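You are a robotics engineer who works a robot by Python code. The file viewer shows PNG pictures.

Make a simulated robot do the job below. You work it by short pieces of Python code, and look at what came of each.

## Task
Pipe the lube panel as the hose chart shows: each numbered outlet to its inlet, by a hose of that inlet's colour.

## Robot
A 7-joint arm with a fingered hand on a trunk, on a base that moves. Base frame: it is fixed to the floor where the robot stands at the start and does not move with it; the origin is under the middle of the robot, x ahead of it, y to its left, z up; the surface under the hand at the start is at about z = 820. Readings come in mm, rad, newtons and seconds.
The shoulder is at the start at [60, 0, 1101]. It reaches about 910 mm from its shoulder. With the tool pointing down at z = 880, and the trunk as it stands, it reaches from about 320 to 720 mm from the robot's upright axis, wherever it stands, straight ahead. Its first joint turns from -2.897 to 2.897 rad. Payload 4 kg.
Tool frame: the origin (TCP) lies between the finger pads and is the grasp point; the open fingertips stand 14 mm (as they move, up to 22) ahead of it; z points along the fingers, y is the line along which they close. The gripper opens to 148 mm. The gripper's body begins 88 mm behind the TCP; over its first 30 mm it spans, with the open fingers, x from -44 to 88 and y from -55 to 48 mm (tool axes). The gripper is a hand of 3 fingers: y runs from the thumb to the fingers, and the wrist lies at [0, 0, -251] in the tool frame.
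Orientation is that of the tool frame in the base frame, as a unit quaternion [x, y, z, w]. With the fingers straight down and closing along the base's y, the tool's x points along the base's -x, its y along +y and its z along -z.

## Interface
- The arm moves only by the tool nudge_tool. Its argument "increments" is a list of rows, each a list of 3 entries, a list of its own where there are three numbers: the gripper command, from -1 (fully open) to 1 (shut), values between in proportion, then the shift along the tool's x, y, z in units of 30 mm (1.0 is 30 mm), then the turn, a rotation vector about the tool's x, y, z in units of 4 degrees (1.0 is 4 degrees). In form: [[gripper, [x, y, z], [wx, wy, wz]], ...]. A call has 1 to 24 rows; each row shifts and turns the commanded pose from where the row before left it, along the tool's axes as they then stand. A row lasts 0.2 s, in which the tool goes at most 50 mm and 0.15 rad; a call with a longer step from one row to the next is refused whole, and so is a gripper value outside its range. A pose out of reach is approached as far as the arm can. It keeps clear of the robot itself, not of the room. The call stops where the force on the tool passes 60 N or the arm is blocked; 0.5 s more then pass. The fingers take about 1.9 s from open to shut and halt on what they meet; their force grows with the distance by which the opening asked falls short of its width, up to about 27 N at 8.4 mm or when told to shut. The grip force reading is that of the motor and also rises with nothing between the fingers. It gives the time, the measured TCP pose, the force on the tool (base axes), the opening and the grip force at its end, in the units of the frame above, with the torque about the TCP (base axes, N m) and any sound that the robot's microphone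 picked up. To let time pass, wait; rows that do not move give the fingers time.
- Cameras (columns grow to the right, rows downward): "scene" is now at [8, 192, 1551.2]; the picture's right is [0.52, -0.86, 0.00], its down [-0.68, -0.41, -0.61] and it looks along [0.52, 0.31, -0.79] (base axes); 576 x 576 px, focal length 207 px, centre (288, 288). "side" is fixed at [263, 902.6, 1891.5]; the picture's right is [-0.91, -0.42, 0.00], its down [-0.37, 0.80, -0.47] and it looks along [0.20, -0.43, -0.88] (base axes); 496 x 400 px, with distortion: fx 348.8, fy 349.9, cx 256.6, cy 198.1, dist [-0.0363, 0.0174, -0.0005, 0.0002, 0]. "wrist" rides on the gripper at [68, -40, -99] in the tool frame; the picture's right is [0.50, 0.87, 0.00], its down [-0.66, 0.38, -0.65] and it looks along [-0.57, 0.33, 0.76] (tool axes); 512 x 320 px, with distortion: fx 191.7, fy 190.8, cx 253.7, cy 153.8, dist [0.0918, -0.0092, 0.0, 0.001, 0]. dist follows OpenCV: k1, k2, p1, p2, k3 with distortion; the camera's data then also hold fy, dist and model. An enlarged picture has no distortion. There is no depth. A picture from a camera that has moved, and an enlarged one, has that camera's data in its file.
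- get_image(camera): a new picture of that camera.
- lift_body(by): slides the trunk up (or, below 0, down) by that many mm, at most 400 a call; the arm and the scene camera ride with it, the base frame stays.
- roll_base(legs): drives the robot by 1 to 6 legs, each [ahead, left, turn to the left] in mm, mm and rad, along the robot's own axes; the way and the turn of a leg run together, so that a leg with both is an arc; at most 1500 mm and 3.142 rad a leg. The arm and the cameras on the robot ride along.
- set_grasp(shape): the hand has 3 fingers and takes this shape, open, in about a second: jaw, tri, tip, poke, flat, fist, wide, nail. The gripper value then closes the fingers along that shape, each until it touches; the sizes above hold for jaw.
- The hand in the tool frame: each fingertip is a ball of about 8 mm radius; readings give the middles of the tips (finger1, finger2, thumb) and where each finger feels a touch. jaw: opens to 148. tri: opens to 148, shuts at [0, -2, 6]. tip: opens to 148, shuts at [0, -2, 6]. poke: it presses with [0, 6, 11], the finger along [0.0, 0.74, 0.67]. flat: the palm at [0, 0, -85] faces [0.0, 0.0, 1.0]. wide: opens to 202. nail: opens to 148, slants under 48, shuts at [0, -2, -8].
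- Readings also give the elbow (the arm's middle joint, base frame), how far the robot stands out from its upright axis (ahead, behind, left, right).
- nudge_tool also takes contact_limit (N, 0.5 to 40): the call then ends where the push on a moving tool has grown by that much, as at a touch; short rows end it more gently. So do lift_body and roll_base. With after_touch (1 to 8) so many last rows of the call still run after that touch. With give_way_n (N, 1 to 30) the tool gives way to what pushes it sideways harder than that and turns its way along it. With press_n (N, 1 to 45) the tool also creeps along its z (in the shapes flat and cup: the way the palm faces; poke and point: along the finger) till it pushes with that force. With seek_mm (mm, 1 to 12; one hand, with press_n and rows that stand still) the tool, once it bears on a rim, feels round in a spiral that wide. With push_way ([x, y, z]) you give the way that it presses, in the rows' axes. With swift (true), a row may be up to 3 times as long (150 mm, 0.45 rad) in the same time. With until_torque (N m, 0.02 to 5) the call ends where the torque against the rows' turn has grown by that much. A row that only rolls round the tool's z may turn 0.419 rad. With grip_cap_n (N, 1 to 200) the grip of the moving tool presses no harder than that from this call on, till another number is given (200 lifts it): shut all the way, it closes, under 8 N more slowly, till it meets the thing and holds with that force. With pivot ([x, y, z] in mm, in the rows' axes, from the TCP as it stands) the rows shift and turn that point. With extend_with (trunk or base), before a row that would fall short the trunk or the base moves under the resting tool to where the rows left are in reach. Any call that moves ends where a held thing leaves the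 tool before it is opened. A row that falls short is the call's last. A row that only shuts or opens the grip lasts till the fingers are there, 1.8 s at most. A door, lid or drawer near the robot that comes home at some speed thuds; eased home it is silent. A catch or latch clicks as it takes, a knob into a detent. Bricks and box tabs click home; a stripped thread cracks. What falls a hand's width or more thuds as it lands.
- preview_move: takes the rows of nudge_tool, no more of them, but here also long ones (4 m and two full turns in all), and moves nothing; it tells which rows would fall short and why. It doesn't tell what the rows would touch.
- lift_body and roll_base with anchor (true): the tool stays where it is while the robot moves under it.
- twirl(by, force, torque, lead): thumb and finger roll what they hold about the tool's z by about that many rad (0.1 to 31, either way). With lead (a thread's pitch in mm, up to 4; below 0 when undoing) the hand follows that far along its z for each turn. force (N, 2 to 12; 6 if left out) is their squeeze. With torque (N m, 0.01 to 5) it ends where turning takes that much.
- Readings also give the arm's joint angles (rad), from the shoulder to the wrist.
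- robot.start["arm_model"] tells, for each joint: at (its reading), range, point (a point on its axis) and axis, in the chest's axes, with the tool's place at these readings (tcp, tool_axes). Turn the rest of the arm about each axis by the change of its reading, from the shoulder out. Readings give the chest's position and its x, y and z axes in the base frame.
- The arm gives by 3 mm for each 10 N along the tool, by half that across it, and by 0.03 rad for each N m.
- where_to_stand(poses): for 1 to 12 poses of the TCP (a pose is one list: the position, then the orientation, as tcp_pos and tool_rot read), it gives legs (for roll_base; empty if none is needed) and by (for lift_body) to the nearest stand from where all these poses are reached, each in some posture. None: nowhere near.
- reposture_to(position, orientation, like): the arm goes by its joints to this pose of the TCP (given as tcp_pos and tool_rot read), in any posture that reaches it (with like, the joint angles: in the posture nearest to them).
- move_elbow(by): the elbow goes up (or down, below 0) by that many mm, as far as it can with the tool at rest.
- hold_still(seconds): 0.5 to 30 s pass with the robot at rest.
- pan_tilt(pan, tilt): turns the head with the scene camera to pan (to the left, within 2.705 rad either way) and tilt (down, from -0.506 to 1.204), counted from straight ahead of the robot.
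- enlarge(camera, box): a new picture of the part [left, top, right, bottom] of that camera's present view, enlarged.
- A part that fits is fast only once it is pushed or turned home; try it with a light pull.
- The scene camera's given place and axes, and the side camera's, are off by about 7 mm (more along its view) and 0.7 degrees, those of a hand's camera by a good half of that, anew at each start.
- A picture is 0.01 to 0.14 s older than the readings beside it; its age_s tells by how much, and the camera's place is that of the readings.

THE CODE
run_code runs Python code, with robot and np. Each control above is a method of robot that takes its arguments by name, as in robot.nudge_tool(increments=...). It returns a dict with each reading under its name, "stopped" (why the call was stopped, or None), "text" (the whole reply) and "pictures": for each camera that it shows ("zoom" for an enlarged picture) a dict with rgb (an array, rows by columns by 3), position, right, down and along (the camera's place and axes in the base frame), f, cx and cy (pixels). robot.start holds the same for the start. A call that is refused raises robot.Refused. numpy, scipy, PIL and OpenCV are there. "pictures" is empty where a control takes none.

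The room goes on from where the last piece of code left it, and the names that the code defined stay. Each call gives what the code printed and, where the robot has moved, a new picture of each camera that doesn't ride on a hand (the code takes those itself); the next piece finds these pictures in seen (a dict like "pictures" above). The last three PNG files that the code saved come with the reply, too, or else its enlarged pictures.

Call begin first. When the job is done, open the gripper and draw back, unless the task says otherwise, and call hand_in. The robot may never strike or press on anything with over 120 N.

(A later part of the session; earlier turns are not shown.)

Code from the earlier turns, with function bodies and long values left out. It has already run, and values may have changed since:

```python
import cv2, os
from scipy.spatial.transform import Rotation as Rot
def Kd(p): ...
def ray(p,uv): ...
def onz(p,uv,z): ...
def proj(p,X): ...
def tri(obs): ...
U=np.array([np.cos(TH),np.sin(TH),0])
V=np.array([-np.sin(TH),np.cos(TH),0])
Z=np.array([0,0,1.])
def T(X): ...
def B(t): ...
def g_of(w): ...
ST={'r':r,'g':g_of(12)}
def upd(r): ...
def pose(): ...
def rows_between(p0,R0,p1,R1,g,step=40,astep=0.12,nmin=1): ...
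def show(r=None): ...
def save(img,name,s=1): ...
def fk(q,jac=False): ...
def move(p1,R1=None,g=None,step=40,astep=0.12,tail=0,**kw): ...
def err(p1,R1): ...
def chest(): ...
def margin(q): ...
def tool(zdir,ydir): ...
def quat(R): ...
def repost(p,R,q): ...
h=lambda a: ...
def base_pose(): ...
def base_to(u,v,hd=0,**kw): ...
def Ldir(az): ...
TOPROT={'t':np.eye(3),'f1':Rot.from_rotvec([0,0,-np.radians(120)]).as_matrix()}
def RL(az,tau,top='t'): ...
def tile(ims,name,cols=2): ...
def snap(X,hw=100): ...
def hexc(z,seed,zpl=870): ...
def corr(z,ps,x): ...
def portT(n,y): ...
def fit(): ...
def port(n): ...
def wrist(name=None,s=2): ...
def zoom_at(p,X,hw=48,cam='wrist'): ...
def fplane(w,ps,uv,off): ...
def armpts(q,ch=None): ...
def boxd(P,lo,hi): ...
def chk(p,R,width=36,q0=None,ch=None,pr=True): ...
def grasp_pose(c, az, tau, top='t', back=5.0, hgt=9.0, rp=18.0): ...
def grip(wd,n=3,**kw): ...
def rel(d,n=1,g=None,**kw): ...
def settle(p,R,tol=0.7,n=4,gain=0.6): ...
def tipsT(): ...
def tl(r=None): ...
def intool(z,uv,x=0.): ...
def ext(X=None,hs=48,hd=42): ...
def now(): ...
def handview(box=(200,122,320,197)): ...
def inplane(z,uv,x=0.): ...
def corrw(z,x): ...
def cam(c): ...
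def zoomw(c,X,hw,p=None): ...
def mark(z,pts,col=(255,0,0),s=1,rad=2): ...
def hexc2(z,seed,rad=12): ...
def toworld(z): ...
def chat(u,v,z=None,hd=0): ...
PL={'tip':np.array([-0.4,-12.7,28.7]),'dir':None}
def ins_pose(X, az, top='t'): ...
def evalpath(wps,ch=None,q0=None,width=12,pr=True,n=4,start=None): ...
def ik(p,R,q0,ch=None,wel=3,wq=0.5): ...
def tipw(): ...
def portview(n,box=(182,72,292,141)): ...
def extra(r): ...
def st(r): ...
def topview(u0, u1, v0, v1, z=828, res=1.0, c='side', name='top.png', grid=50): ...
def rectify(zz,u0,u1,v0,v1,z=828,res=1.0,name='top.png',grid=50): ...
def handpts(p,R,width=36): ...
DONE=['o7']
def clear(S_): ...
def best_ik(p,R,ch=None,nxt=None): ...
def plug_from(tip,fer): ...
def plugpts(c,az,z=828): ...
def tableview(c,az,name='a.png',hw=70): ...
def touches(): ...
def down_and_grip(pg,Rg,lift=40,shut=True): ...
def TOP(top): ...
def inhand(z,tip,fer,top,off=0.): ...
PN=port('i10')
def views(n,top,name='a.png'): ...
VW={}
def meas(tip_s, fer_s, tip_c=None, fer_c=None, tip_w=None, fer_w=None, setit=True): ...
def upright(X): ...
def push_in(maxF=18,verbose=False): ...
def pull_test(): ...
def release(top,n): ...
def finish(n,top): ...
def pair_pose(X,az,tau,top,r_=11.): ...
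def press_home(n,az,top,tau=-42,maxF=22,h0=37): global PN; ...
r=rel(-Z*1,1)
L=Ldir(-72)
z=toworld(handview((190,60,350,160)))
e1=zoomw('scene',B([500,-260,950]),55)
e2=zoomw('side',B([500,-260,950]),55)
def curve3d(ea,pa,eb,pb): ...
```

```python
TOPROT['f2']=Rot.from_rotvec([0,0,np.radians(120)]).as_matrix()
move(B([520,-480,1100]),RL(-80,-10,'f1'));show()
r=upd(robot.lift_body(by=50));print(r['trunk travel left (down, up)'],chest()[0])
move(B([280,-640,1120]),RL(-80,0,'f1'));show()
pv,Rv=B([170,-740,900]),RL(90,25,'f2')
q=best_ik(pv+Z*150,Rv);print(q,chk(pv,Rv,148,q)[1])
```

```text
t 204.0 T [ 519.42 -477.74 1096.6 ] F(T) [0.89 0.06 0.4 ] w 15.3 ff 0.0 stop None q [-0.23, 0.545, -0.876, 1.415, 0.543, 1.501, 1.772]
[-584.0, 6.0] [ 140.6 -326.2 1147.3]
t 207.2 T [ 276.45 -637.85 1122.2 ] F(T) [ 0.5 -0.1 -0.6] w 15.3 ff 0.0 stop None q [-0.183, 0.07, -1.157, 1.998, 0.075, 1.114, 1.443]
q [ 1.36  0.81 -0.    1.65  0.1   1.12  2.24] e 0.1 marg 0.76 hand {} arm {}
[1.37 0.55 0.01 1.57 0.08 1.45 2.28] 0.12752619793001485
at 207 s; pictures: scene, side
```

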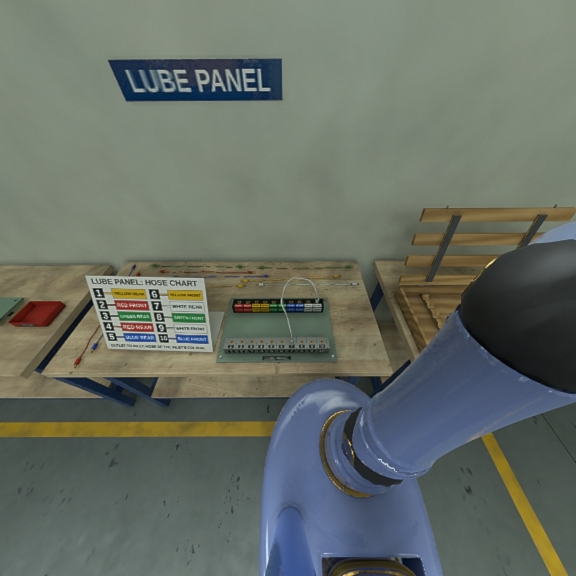

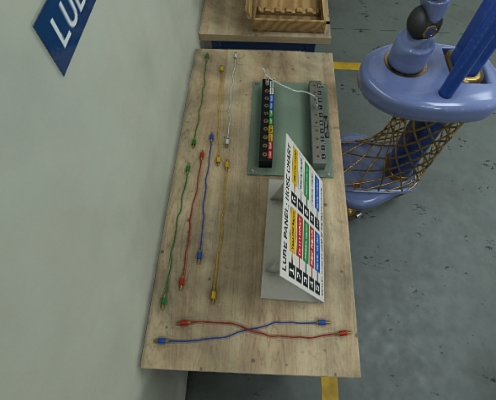

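```python
repost(pv+Z*200,Rv,q);move(pv-Z*20,Rv,g=-1,step=30);now();show()
wv=wrist()
im=mark(wv,[B([292,v_,821]) for v_ in range(-580,300,40)]+[B([347,v_,224]) for v_ in range(-480,300,40)],s=2)
vb=base_pose()[0][1]
for uu in (150,200,250,300):
    for zz in range(200,1050,50):
        uv=proj(wv,B([uu,vb,zz]))[0]*2+.5;cv2.circle(im,(int(uv[0]),int(uv[1])),2,(0,255,0) if zz%200 else (255,255,0),-1)
save(im,'a.png');print(base_pose(),T(wv['position']))
```

```text
t 212.4 T [ 171.59 -738.91  881.4 ] F(T) [0.08 0.72 0.  ] w 147.6 ff 0.0 stop None q [1.323, 0.846, -0.052, 1.646, 0.147, 1.08, 2.201]
(array([   4.07, -354.98, 1148.5 ]), np.float64(0.062130671852158086)) [ 173.29 -850.33  938.41]
at 212 s; pictures: scene, side, a.png
```

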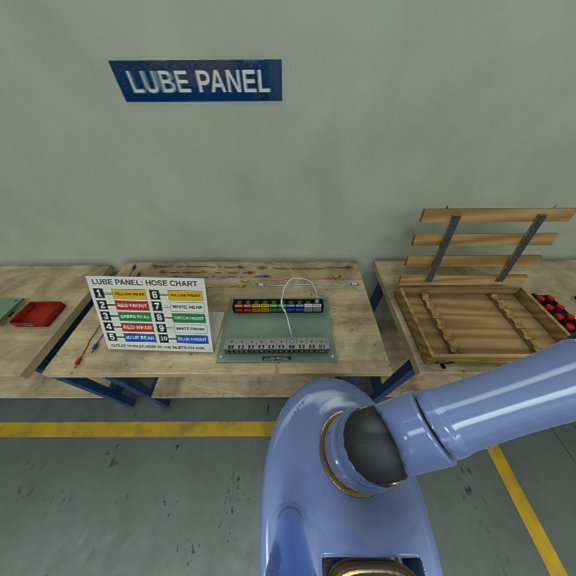

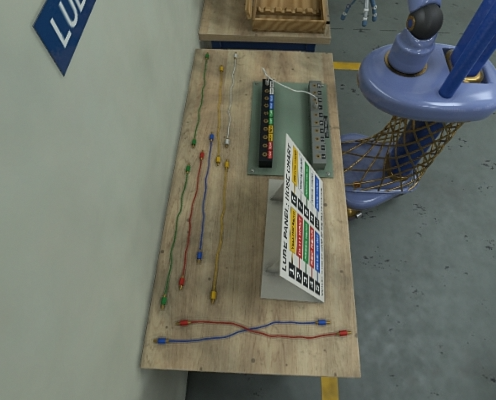

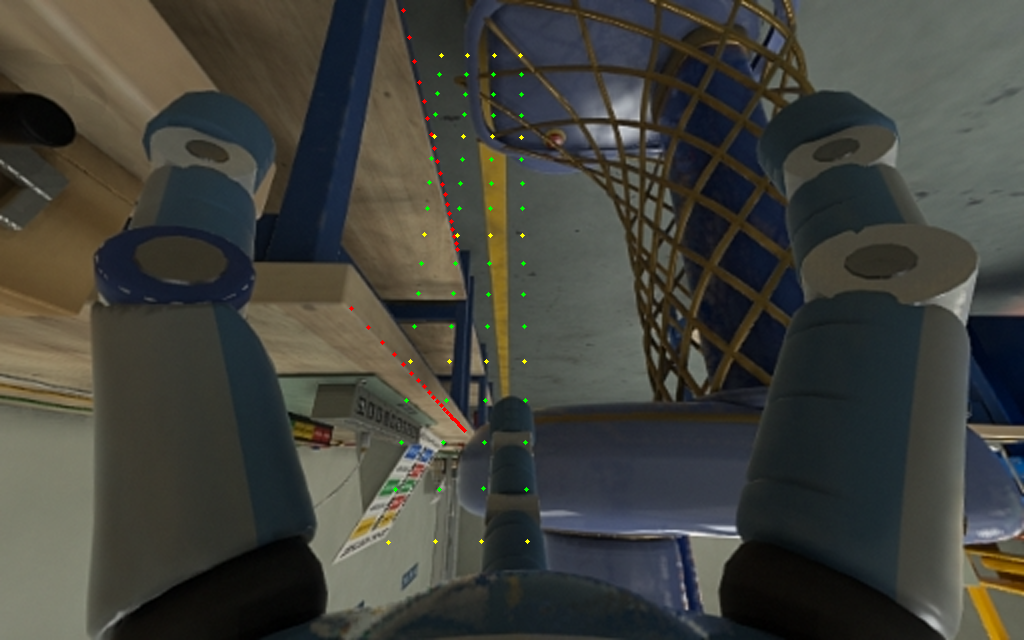

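```python
move(pv+Z*250,Rv,g=g_of(40))
c,az=plug_from((729,-37),(729,-84));ch=chat(60,-260)
for top in('t','f1'):
    pg,Rg=grasp_pose(c,az,44,top,hgt=8.5);qg=best_ik(pg+Z*200,Rg,ch);print(top,qg)
    if qg is None: continue
    q,_,_=evalpath([(pg,Rg)],ch,qg,24,start=(pg+Z*200,Rg))
    evalpath([(pg+Z*80,Rg),(B([690,-230,930]),RL(70,-20,top)),(B([650,-240,915]),RL(45,-45,top)),(B([592,-281,886]),RL(45,-45,top))],ch,q,0,start=(pg,Rg))
```

```text
t [-0.03  0.96  0.01  1.01  0.81  1.26  1.31]
[729. -66. 840.] [-0.03  1.32 -0.    0.93  0.91  1.08  1.07] m 0.74 e 0.5 {'h_table': 0}
[729. -66. 920.] [-0.03  1.15  0.    1.03  0.88  1.13  1.14] m 0.79 e 0.5 {}
[ 690. -230.  930.] [-0.19  1.04 -0.01  1.04 -0.31  1.26  2.22] m 0.74 e 0.3 {}
[ 650. -240.  915.] [-0.23  1.52 -0.08  0.27 -0.36  1.99  2.51] m 0.01 e 8.1 {}
[ 592. -281.  886.] [-0.17  1.21 -0.    1.02 -0.42  1.59  2.67] m 0.13 e 1.3 {'h_iblock': -3}
f1 [-0.03  0.96  0.01  1.01  0.81  1.26 -0.78]
[729. -66. 840.] [-0.03  1.32 -0.    0.93  0.91  1.08 -1.02] m 0.74 e 0.5 {'h_table': 0}
[729. -66. 920.] [-0.03  1.15  0.    1.03  0.88  1.13 -0.95] m 0.79 e 0.5 {}
[ 690. -230.  930.] [-0.18  1.04 -0.    1.04 -0.31  1.26  0.13] m 0.74 e 0.3 {}
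[ 650. -240.  915.] [-0.24  1.52 -0.13  0.27 -0.32  1.99  0.41] m 0.02 e 8.1 {}
[ 592. -281.  886.] [-0.17  1.21  0.    1.02 -0.42  1.59  0.58] m 0.13 e 1.3 {'h_iblock': -3}
at 214 s; pictures: scene, side
```

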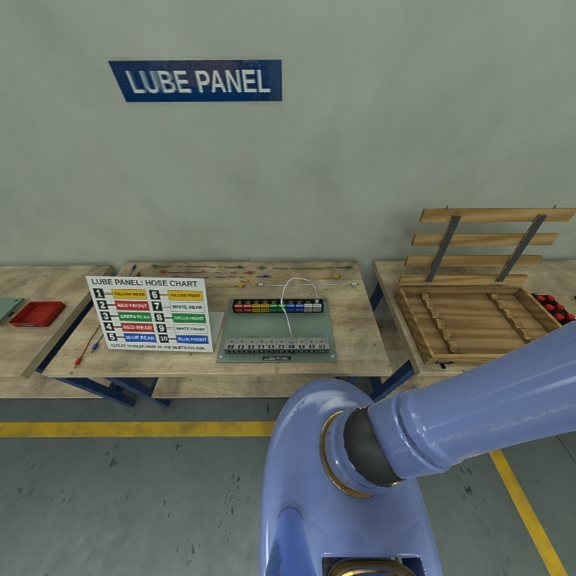

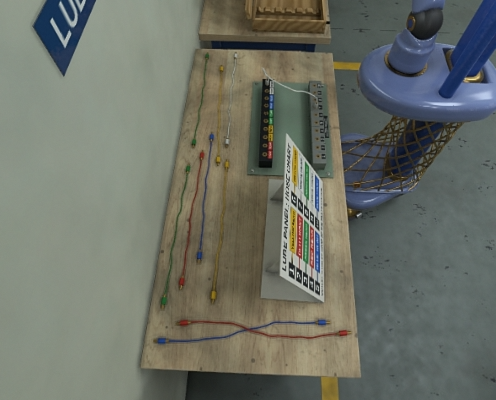

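```python
def base_go(u,v,**kw):
    (u0,v0,_),hd=base_pose()
    if abs(v-v0)>120 and max(u,u0)>40:
        if u0>42: base_to(32,v0,**kw)
        base_to(min(u,32),v,**kw)
        if u>40: base_to(u,base_pose()[0][1],**kw)
    else: base_to(u,v,**kw)
def approach(c,az,top,tau=44,via=None,back=5.):
    global pg,Rg
    pg,Rg=grasp_pose(c,az,tau,top,back=back,hgt=8.5)
    ph=pg-U*110+Z*340 if via is None else B(via)
    qg=best_ik(ph,Rg);q,m,e=evalpath([(pg+Z*130,Rg),(pg,Rg)],None,qg,24,start=(ph,Rg))
    if e>3: print('NOT REACHABLE');return False
    grip(36,1);repost(ph,Rg,qg)
    move(pg+Z*130,Rg,step=30);move(pg+Z*35,Rg,step=25);print(settle(pg+Z*35,Rg,tol=1.5));now();show();return True
base_go(60,-220);upd(robot.pan_tilt(pan=0.0,tilt=0.95))
if approach(c,az,'t'):
    z,im=tableview(c,az,None)
    down_and_grip(pg,Rg)
    ze=handview((192,95,312,170));tile([cv2.resize(im,None,fx=.5,fy=.5,interpolation=cv2.INTER_AREA),ze],'a.png')
```

```text
base (array([  33.44, -223.18, 1149.1 ]), np.float64(0.06962019665843251)) None [111.9, -193.5, 0.394]
base (array([  58.42, -222.71, 1148.1 ]), np.float64(0.0004282138309942147)) None [137.2, -182.4, 0.396]
[729. -66. 970.] [ 0.03  1.06 -0.    1.03  0.83  1.22  1.17] m 0.71 e 0.3 {}
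[729. -66. 840.] [ 0.03  1.32 -0.    0.93  0.88  1.12  1.04] m 0.74 e 0.5 {'h_table': 0}
(array([0.3, 0.3, 0. ]), np.float64(0.2))
t 226.0 T [729.59 -65.7  874.8 ] F(T) [0.39 0.16 0.6 ] w 34.2 ff 0.1 stop None q [0.054, 1.25, 0.054, 0.967, 0.815, 1.126, 1.094]
down [-0.09 -0.64 -0.37] [ 0.41 -1.36  1.  ] [[740.4, -64.5, 820.7], None, None] tips z [829.42 828.78 849.13]
held: w 5.6 ff 27.0 [[10.1, 3.9, 4.9], [-11.0, 4.1, 4.8], [0.1, -1.7, 1.6]] [[6.2, 6.0, 10.0], [-5.2, 5.8, 11.3], None] None
at 243 s; pictures: scene, side, a.png
```

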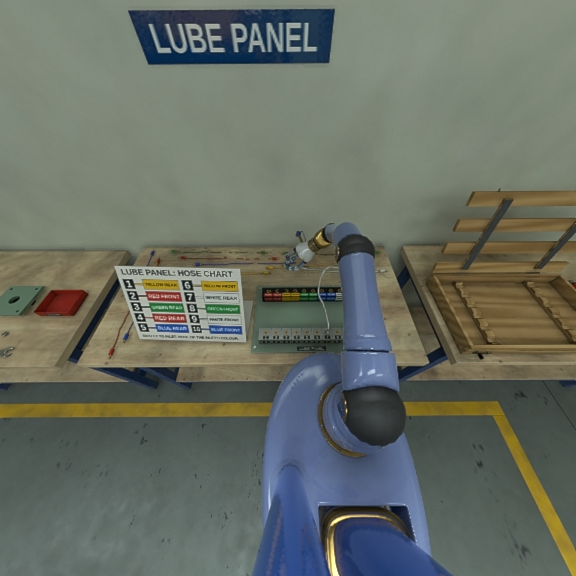

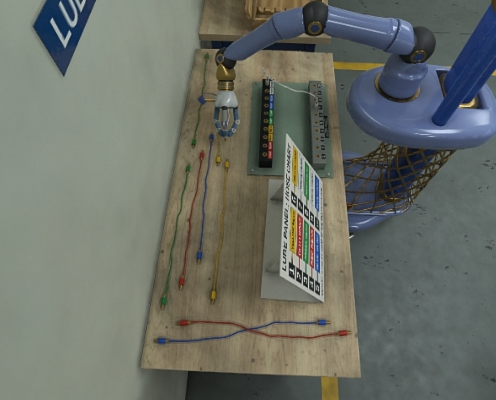

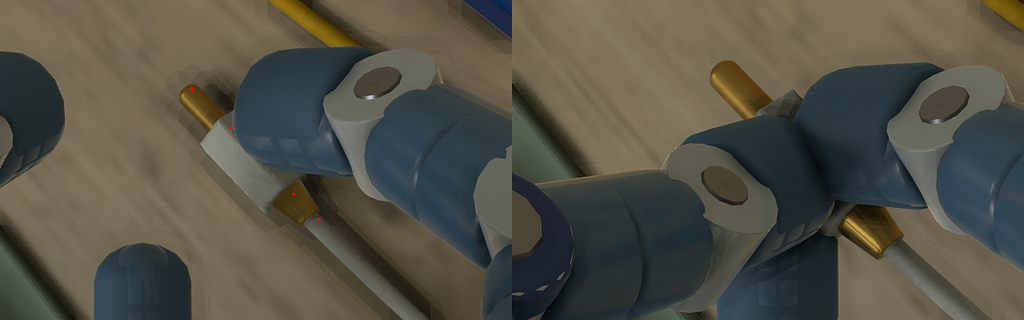

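```python
PL['tip'],PL['dir']=inhand(ze,(208,68),(381,249),'t',off=-0.4)
PN=port('i9');p1,R1=ins_pose(PN+Z*5,55,'t')
move(B([715,-90,950]),RL(85,10),step=25,astep=.1)
move(B([675,-150,950]),RL(75,-25),step=25,astep=.1);show()
move(p1+U*28+V*70+Z*20,R1,step=25,astep=.1);show()
move(p1+Z*10,R1,step=10,contact_limit=6);show()
move(p1,R1,step=4);print(settle(p1,R1,tol=.7));now();show();tl();print(T(tipw()-PN))
views('i9','t')
```

```text
tip [ -0.4  -13.23  27.22] len 43.0 angle 41.2
t 246.3 T [ 677.19 -147.8   950.6 ] F(T) [ 1.43  0.06 -1.1 ] w 5.5 ff 26.7 stop None q [-0.576, 1.101, -0.62, 1.018, 0.161, 1.33, 1.984]
t 248.2 T [ 620.87 -208.25  923.2 ] F(T) [-0.03  0.45 -1.2 ] w 5.4 ff 27.0 stop None q [-0.532, 1.361, -0.721, 0.817, 0.093, 1.702, 2.253]
t 252.2 T [ 591.03 -279.77  915.7 ] F(T) [-0.52 -0.22  0.5 ] w 5.4 ff 26.9 stop None q [-0.543, 1.258, -0.752, 1.155, 0.061, 1.45, 2.189]
(array([ 0. , -0.5,  0. ]), np.float64(0.2))
t 255.4 T [ 592.31 -279.55  904.2 ] F(T) [ 0.9 -0.7  0.2] w 5.4 ff 26.5 stop None q [-0.534, 1.285, -0.744, 1.134, 0.068, 1.447, 2.197]
  tips [[10.1, 3.9, 4.9], [-11.0, 4.1, 4.8], [-0.2, 0.1, 2.3]] touch [[6.0, 6.7, 10.0], [-6.8, 6.3, 10.9], None] []
[-0.09 -0.4   5.15]
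at 255 s; pictures: scene, side, a.png
```

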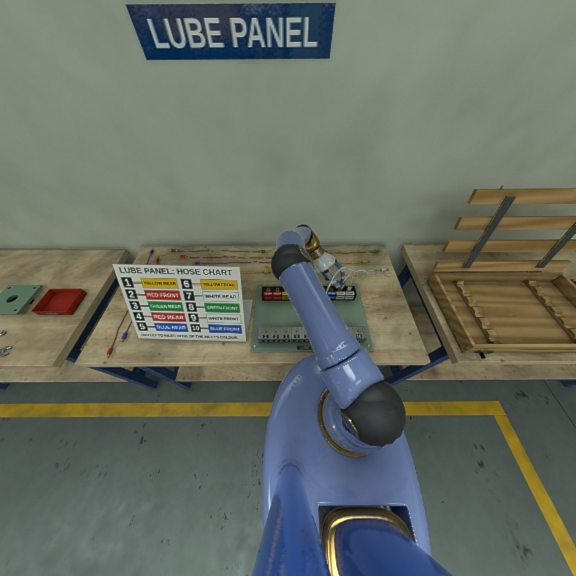

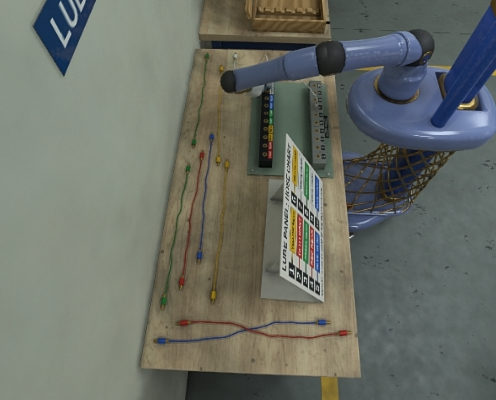

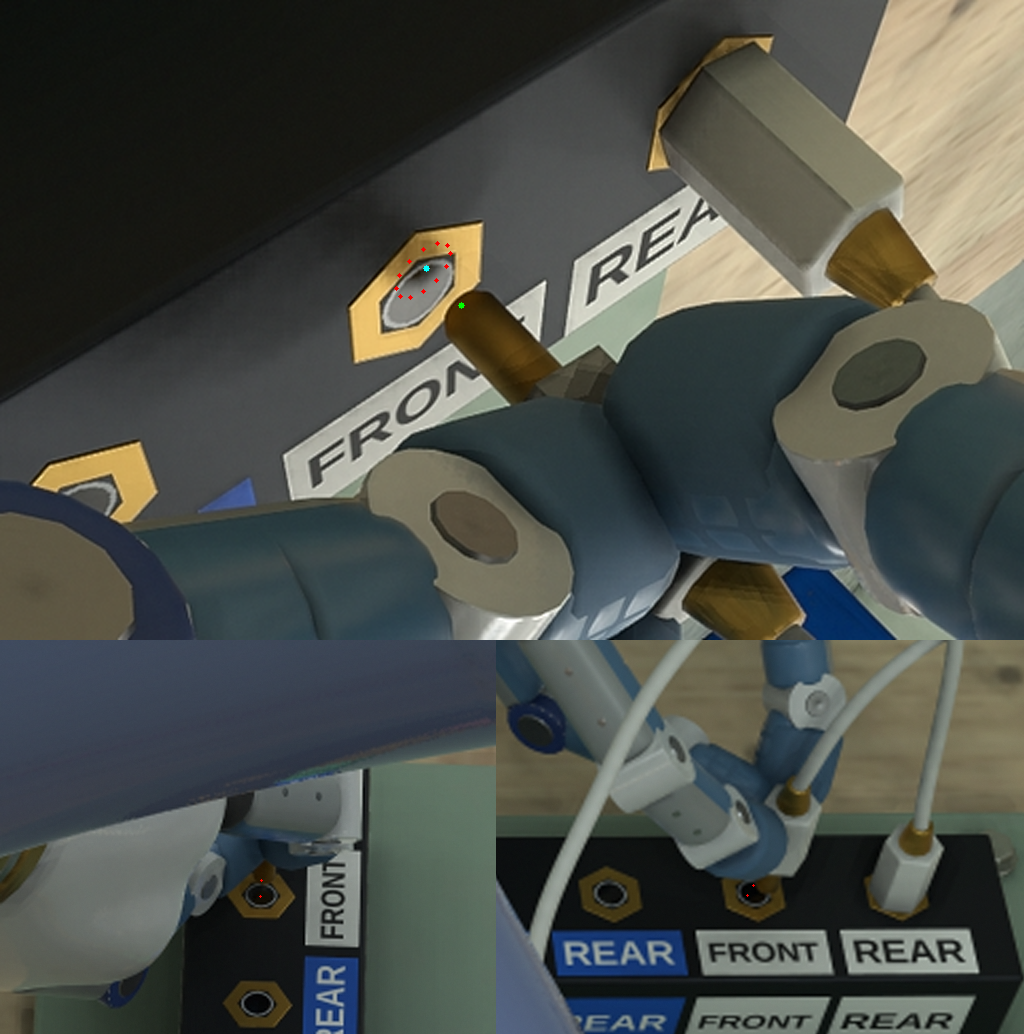

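```python
def px(k,uv):
    return {'s':lambda a:np.array([a[0],a[1]-640.]),'c':lambda a:np.array([a[0]-464.,a[1]-549.]),'w':lambda a:np.array(h(a))}[k](uv)
def relmeas(port_,tip,fer=None,setdir=True):
    # dicts of picks by view: s side, c scene, w wrist
    p,R=pose();CV={'s':VW['e2'],'c':VW['e1'],'w':VW['z']}
    off={k:(proj(CV[k],PN)[0]-px(k,port_[k])) if k in port_ else np.zeros(2) for k in CV}
    a,e=tri([(CV[k],px(k,tip[k])+off[k]) for k in tip]);print('tip',T(a-PN),e,'was',T(tipw()-PN))
    PL['tip']=R.T@(a-p)
    if fer:
        b,e=tri([(CV[k],px(k,fer[k])+off[k]) for k in fer]);d=(a-b)/np.linalg.norm(a-b);print('fer',T(b-PN),e,'len %.1f'%np.linalg.norm(a-b),'dir',T(d))
        if setdir: PL['dir']=R.T@d
relmeas({'s':(261,895),'c':(753,893),'w':(417,292)},{'s':(262,878),'c':(765,890),'w':(463,309)},{'c':(795,791),'w':(790,628)})
```

```text
tip [-0.59 -2.62  3.44] [0.61, 0.54, 0.27] was [-0.09 -0.4   5.15]
fer [ 0.26 -2.46 46.01] [0.99, 0.99] len 42.6 dir [-0.02 -0.   -1.  ]
at 255 s; pictures: none, as the robot has not moved
```

```python
def center(hh=2.5):
    p1,R1=upright(PN+Z*hh);e=settle(p1,R1,tol=.5,n=5);print('centre',e)
def push_in(maxF=17,verbose=False):
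    log=[];snap=False;Fm=0;now();state='?'
    for i in range(24):
        r=rel(-Z*1.5,1);F=T(r['ft_force']);d=T(tipw()-PN);log.append((round(d[2],1),round(F[2],1)))
        if r.get('heard'):
            print('heard',r['heard'],'at',d,F)
            if 'snap' in r['heard']: state='snap';break
        if r['stopped']: print(r['stopped']);state='stopped';break
        if F[2]>5.5 and d[2]>-2.5: print('on the rim',d,F);state='rim';break
        Fm=max(Fm,F[2])
        if Fm>7.5 and F[2]<Fm-5: state='slip';break
        if F[2]>maxF or d[2]<-18: state='nosnap';break
    print(state,' '.join('%.1f:%.1f'%x for x in log),d,F)
    return state
def finish(n,top):
    s_=push_in()
    if s_=='snap':
        if pull_test(): release(top,n)
    views(n,top);return s_
center();finish('i9','t')
```

```text
centre (array([-0.3,  0.9, -0.9]), np.float64(0.3))
heard snap at [  0.07   0.29 -14.35] [-0.93 -0.16  9.2 ]
snap 2.0:-0.7 -0.9:0.2 -3.7:0.3 -2.8:0.7 -4.1:2.6 -5.0:3.1 -7.3:3.6 -8.3:2.6 -8.4:5.0 -10.3:7.3 -10.5:8.2 -11.5:9.3 -13.2:11.7 -14.3:9.2 [  0.07   0.29 -14.35] [-0.93 -0.16  9.2 ]
pull [-0.44  0.51 -5.9 ] rose 0.0 True None
released i9 [-0.03 -0.85  0.  ] None
at 270 s; pictures: scene, side, a.png
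```

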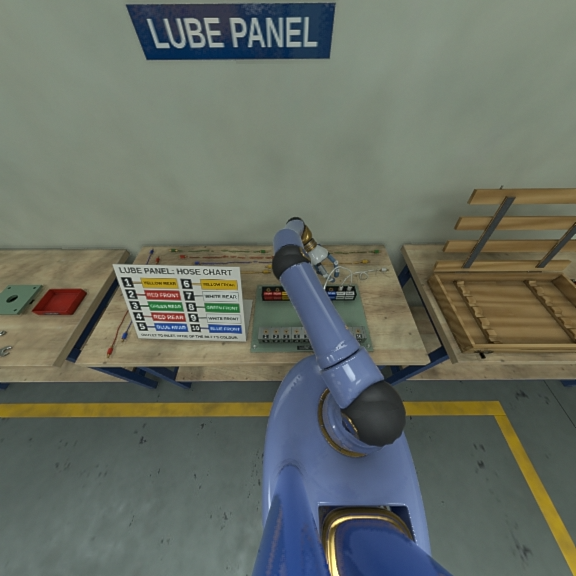

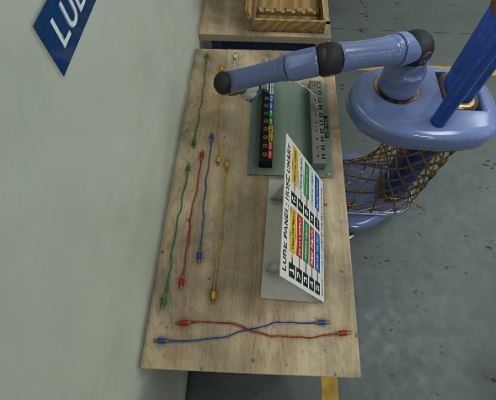

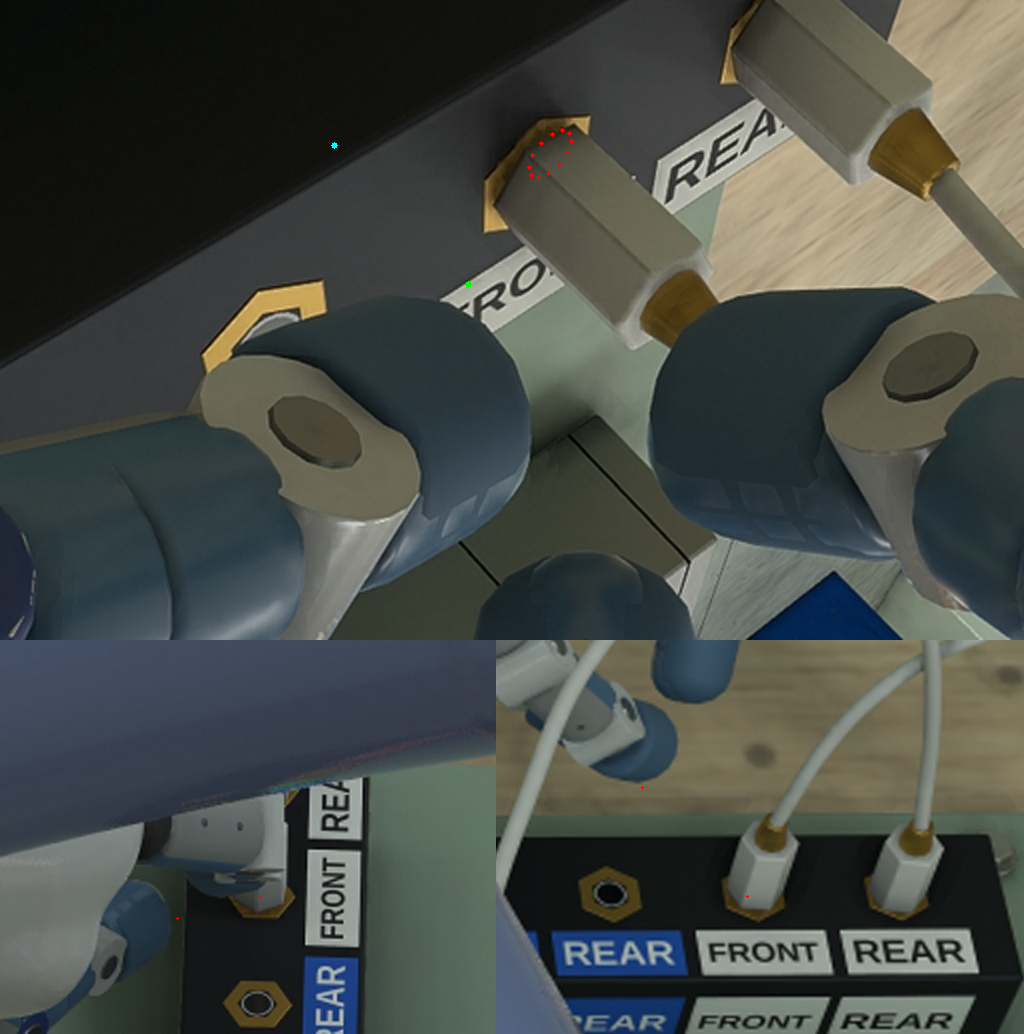

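```python
move(B([690,-200,960]),RL(60,-12),step=20,astep=.08,contact_limit=8);show()
move(B([680,-170,1130]),RL(80,15),step=30);move(B([520,-120,1250]),RL(100,10));show()
im,_=topview(330,920,-600,-100,res=.8,name=None)
e1=zoomw('scene',B([580,-360,920]),60)
tile([im,e1],'a.png')
```

```text
t 274.9 T [ 689.14 -198.64  960.3 ] F(T) [-0.16  0.39  0.3 ] w 13.7 ff 0.0 stop None q [-0.394, 1.018, -0.578, 1.077, 0.319, 1.272, 2.016]
t 278.3 T [ 518.82 -119.87 1253.  ] F(T) [0.08 0.18 0.4 ] w 13.7 ff 0.0 stop None q [-0.428, 0.155, -0.335, 1.457, 0.23, 1.55, 1.489]
at 278 s; pictures: scene, side, a.png
```

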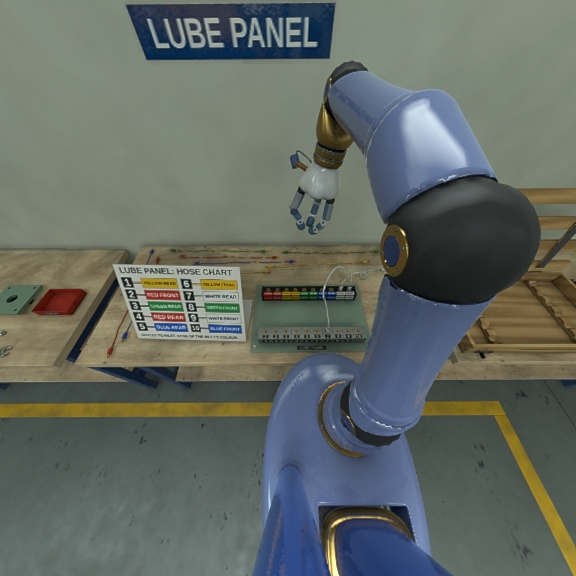

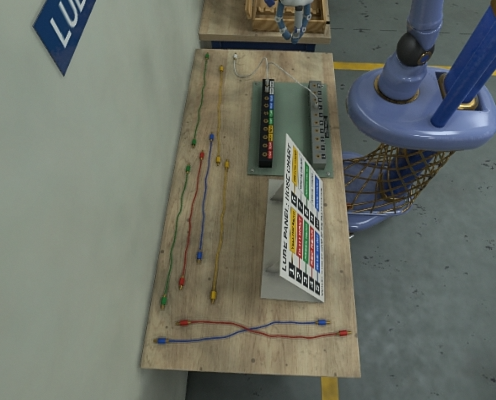

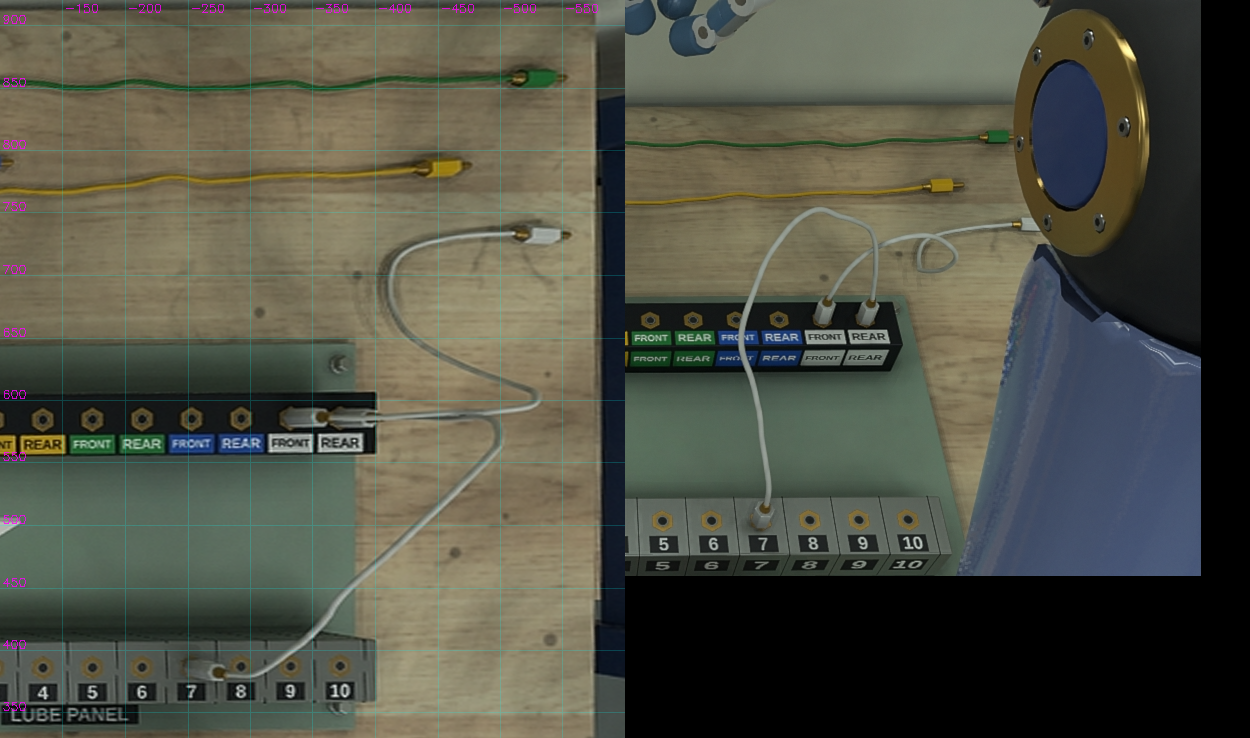

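```python
c,az=plug_from((731.5,-557),(733,-510))
base_go(60,-420)
def pick(c,az,top='t',haz=None,**kw):
    global ze
    if approach(c,az if haz is None else haz,top,**kw):
        z,im=tableview(c,az,None)
        down_and_grip(pg,Rg)
        ze=handview((192,95,312,170) if top=='t' else (196,95,316,170));tile([cv2.resize(im,None,fx=.5,fy=.5,interpolation=cv2.INTER_AREA),ze],'a.png')
pick(c,az)
```

```text
base (array([  32.19, -223.32, 1147.2 ]), np.float64(-0.00486527848374492)) None [113.8, -194.6, 0.395]
base (array([  31.55, -415.61, 1147.1 ]), np.float64(-0.3645081218996474)) None [186.0, -370.7, 0.385]
base (array([  59.18, -414.5 , 1146.9 ]), np.float64(0.062130671852158086)) None [213.6, -358.1, 0.392]
[ 732. -528.  970.] [-0.1   1.1  -0.    0.94 -0.79  1.32 -1.15] m 0.62 e 0.4 {}
[ 732. -528.  840.] [-0.1   1.37 -0.    0.83 -0.82  1.22 -1.03] m 0.69 e 0.6 {'h_table': 0}
(array([-0.4,  0.8, -0.5]), np.float64(0.4))
t 291.0 T [ 731.93 -527.02  874.8 ] F(T) [-0.45 -0.57  0.  ] w 36.1 ff 0.0 stop None q [-0.143, 1.283, -0.105, 0.895, -0.717, 1.194, -1.084]
down [-0.76  0.68 -2.17] [-0.21 -0.24  2.2 ] [[719.6, -528.5, 819.7], [745.0, -529.4, 819.1], None] tips z [827.52 827.84 846.77]
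held: w 4.8 ff 19.1 [[11.3, 4.3, 5.1], [-11.2, 5.1, 5.1], [0.2, 0.1, 3.3]] [[6.1, 6.8, 10.6], [-5.6, 5.3, 10.2], [-0.6, 2.6, 5.7]] None
at 305 s; pictures: scene, side, a.png
```

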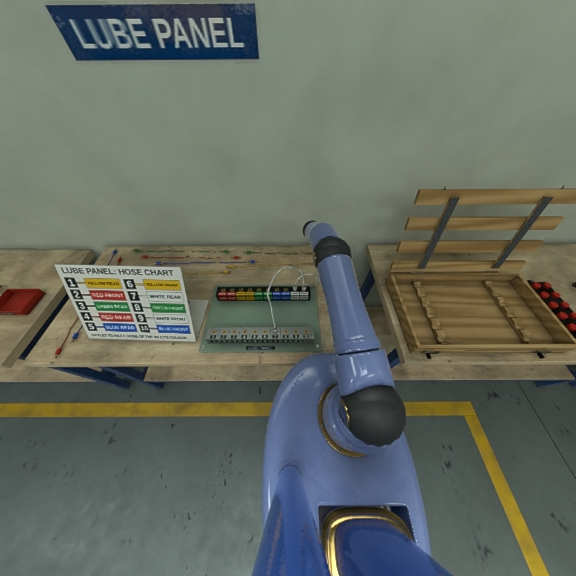

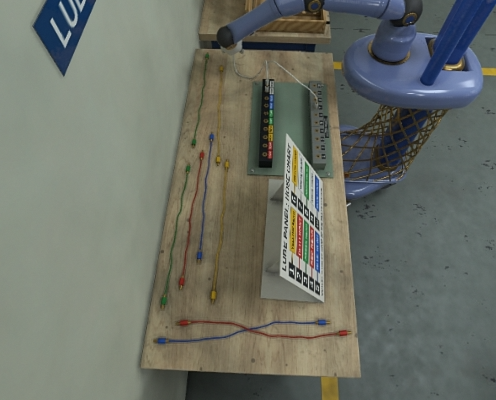

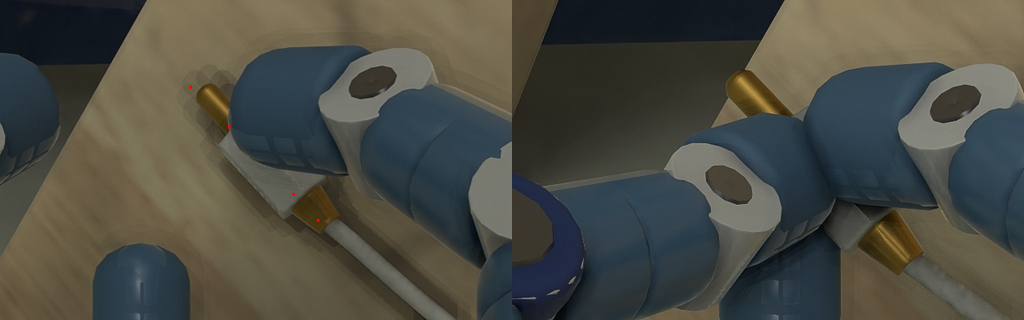

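```python
PL['tip'],PL['dir']=inhand(ze,(221,77),(402,264),'t',off=-0.4)
def hover(n,az,top,hh=5,lim=6):
    global PN
    PN=port(n);p1,R1=ins_pose(PN+Z*hh,az,top)
    r=move(p1+Z*10,R1,step=10,astep=.05,contact_limit=lim)
    if r['stopped']: show();views(n,top);return
    move(p1,R1,step=4);print(settle(p1,R1,tol=.7));now();show();tl();print(T(tipw()-PN));views(n,top)
move(B([700,-480,1000]),RL(-90,30),step=25,astep=.1)
move(B([620,-370,1140]),RL(-100,10),step=25,astep=.1)
move(B([490,-330,1160]),RL(-140,-5),step=25,astep=.1);show()
base_go(-10,-680,anchor=True);upd(robot.pan_tilt(pan=0.5,tilt=0.95));show()
p1,R1=ins_pose(port('o9')+Z*50,180,'t')
move(B([380,-290,1060]),RL(-180,-30),step=25,astep=.1);show()
move(p1,R1,step=20,astep=.1);show()
hover('o9',180,'t')
```

```text
tip [ -0.4  -10.68  26.42] len 44.4 angle 40.6
t 310.8 T [ 490.43 -329.78 1157.6 ] F(T) [-1.32 -0.32 -0.9 ] w 4.9 ff 26.6 stop None q [-0.07, 0.021, 0.131, 1.895, 0.038, 1.145, -0.51]
base (array([  33.29, -416.12, 1147.9 ]), np.float64(0.062130671852158086)) None [193.8, -372.0, 0.394]
base (array([ -10.75, -680.27, 1147.7 ]), np.float64(-0.05598035331342196)) None [249.4, -633.8, 0.392]
t 319.3 T [ 492.14 -332.44 1158.1 ] F(T) [0.11 0.28 0.4 ] w 4.5 ff 27.4 stop None q [-0.524, 0.592, 0.255, 1.103, -0.148, 1.377, 0.058]
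t 321.6 T [ 378.72 -292.17 1061.3 ] F(T) [-0.3 -0.2 -0.5] w 4.4 ff 27.0 stop None q [-1.117, 0.386, -0.03, 1.838, -0.67, 0.775, 1.548]
t 323.3 T [ 382.96 -286.89  946.8 ] F(T) [-0.28 -0.42  0.1 ] w 4.4 ff 27.2 stop None q [-1.499, 0.723, -0.33, 1.99, -1.337, 0.618, 2.468]
(array([ 0.3, -0. ,  0.3]), np.float64(0.3))
t 329.0 T [ 382.11 -288.16  901.8 ] F(T) [ 0.5 -0.1 -0.6] w 4.4 ff 27.2 stop None q [-1.511, 0.841, -0.346, 1.974, -1.429, 0.569, 2.634]
  tips [[10.0, 5.9, 4.7], [-11.2, 5.1, 5.1], [-0.1, 2.9, 0.7]] touch [[5.7, 7.0, 10.3], [-5.9, 7.2, 11.5], [-0.3, 3.5, 5.7]] []
[ 0.29 -0.04  5.24]
at 329 s; pictures: scene, side, a.png
```

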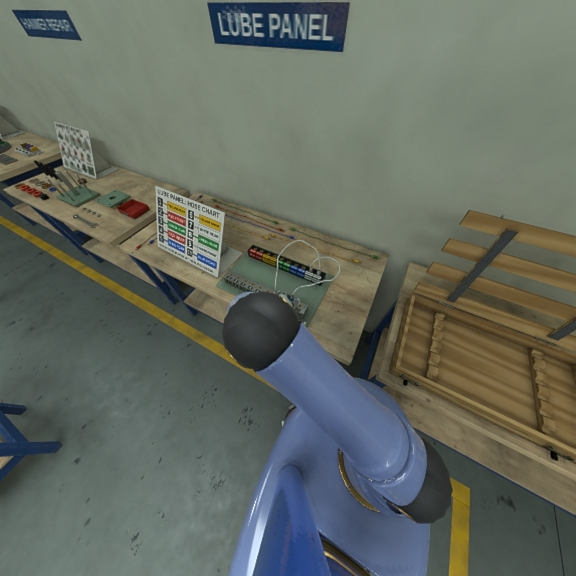

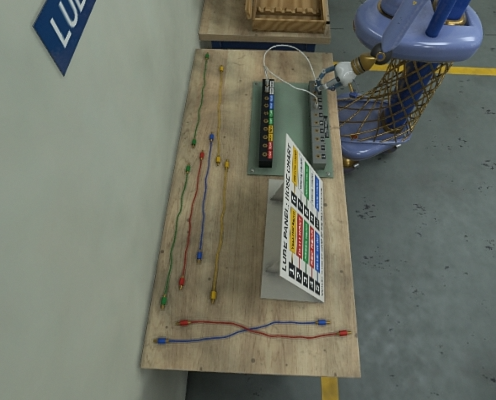

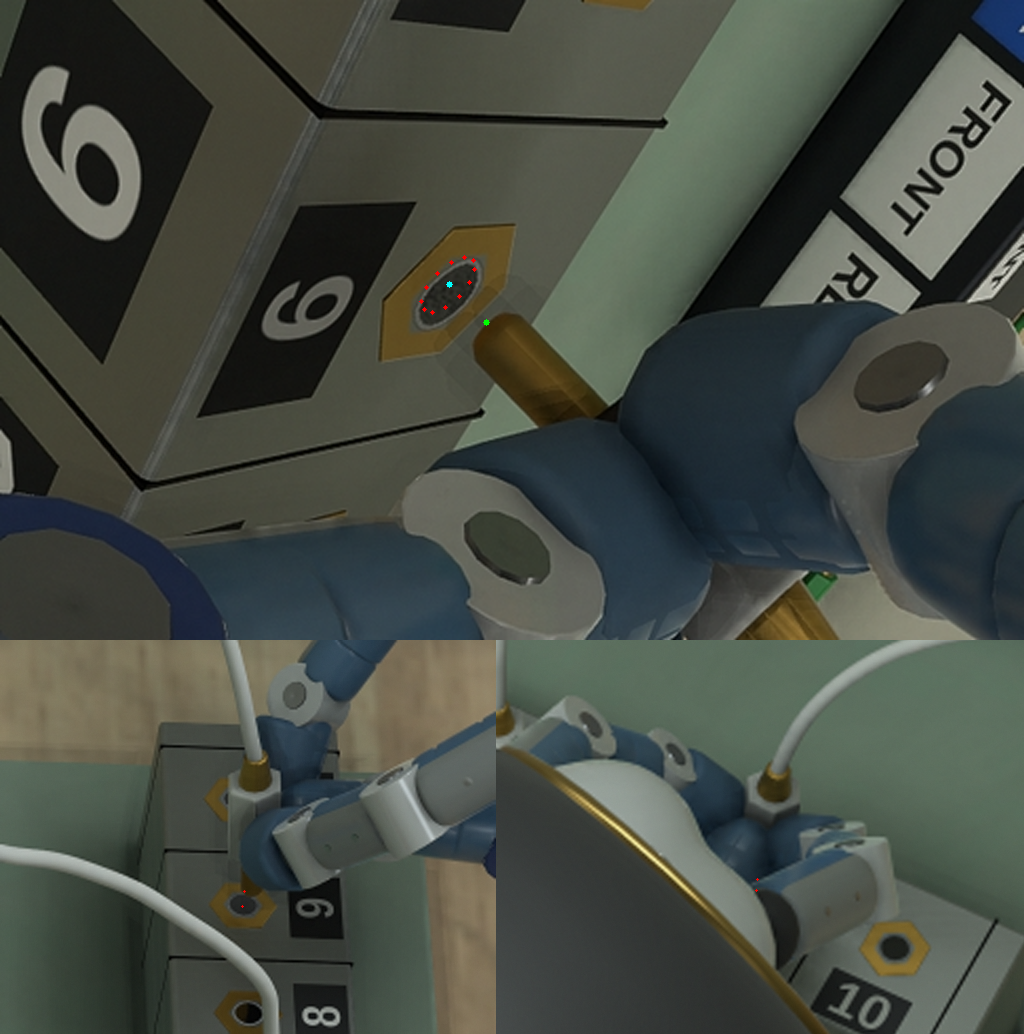

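```python
relmeas({'s':(243,905),'w':(449,292)},{'s':(249,892),'w':(491,328)},{'s':(256,762),'c':(777,767)})
center(3);now();views('o9','t')
```

```text
tip [-0.61  0.93  5.93] [0.04, 0.04] was [ 0.29 -0.04  5.24]
fer [ 4.87 -1.21 49.72] [1.13, 1.13] len 44.2 dir [-0.12  0.05 -0.99]
centre (array([ 0.1,  0.8, -0.2]), np.float64(0.5))
at 332 s; pictures: scene, side, a.png
```

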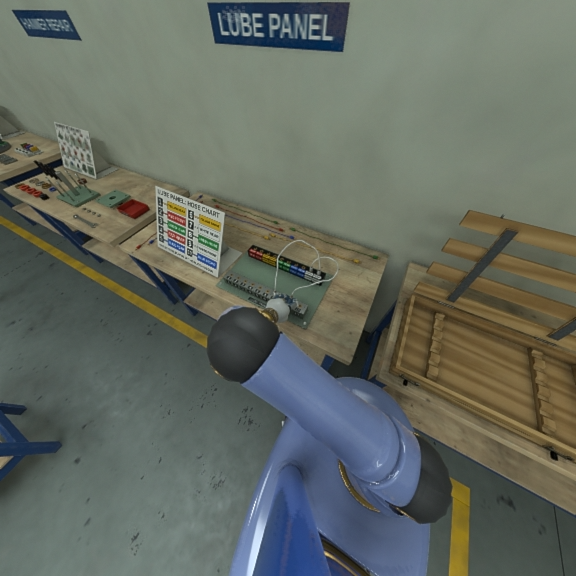

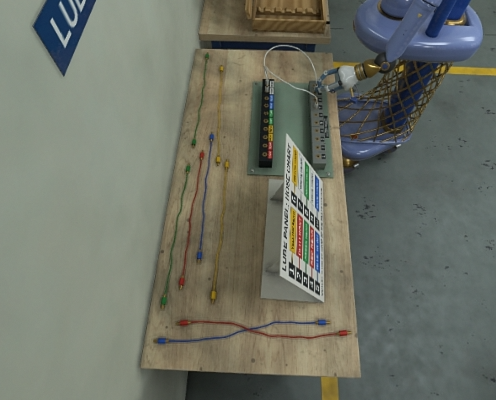

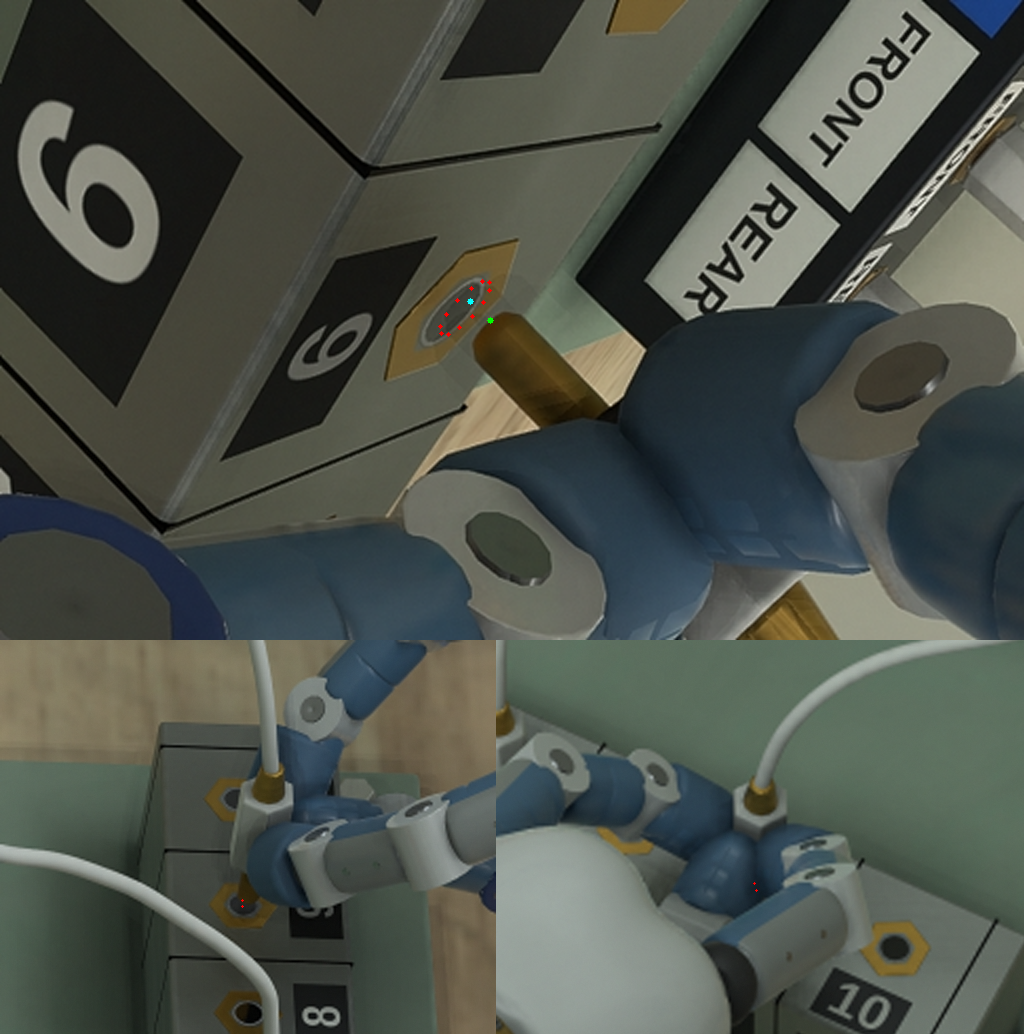

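```python
finish('o9','t');tl()
```

```text
heard snap at [ -0.23  -0.25 -16.96] [ 1.28 -3.45 11.2 ]
snap 1.8:-0.2 0.2:0.4 -1.5:0.4 -2.2:1.5 -2.8:2.3 -4.5:2.1 -5.0:2.0 -5.8:3.5 -9.5:3.6 -9.1:4.8 -9.6:6.5 -11.1:8.7 -11.5:8.6 -11.8:9.7 -13.8:11.7 -16.9:8.9 -17.0:11.2 [ -0.23  -0.25 -16.96] [ 1.28 -3.45 11.2 ]
pull [ 0.57 -1.75 -4.  ] rose -0.4 True None
released o9 [-0.39 -0.16  0.  ] None
  tips [[11.6, 6.8, 6.6], [-13.3, 7.2, 6.0], [-0.5, -14.9, 5.6]] touch None []
at 347 s; pictures: scene, side, a.png
```

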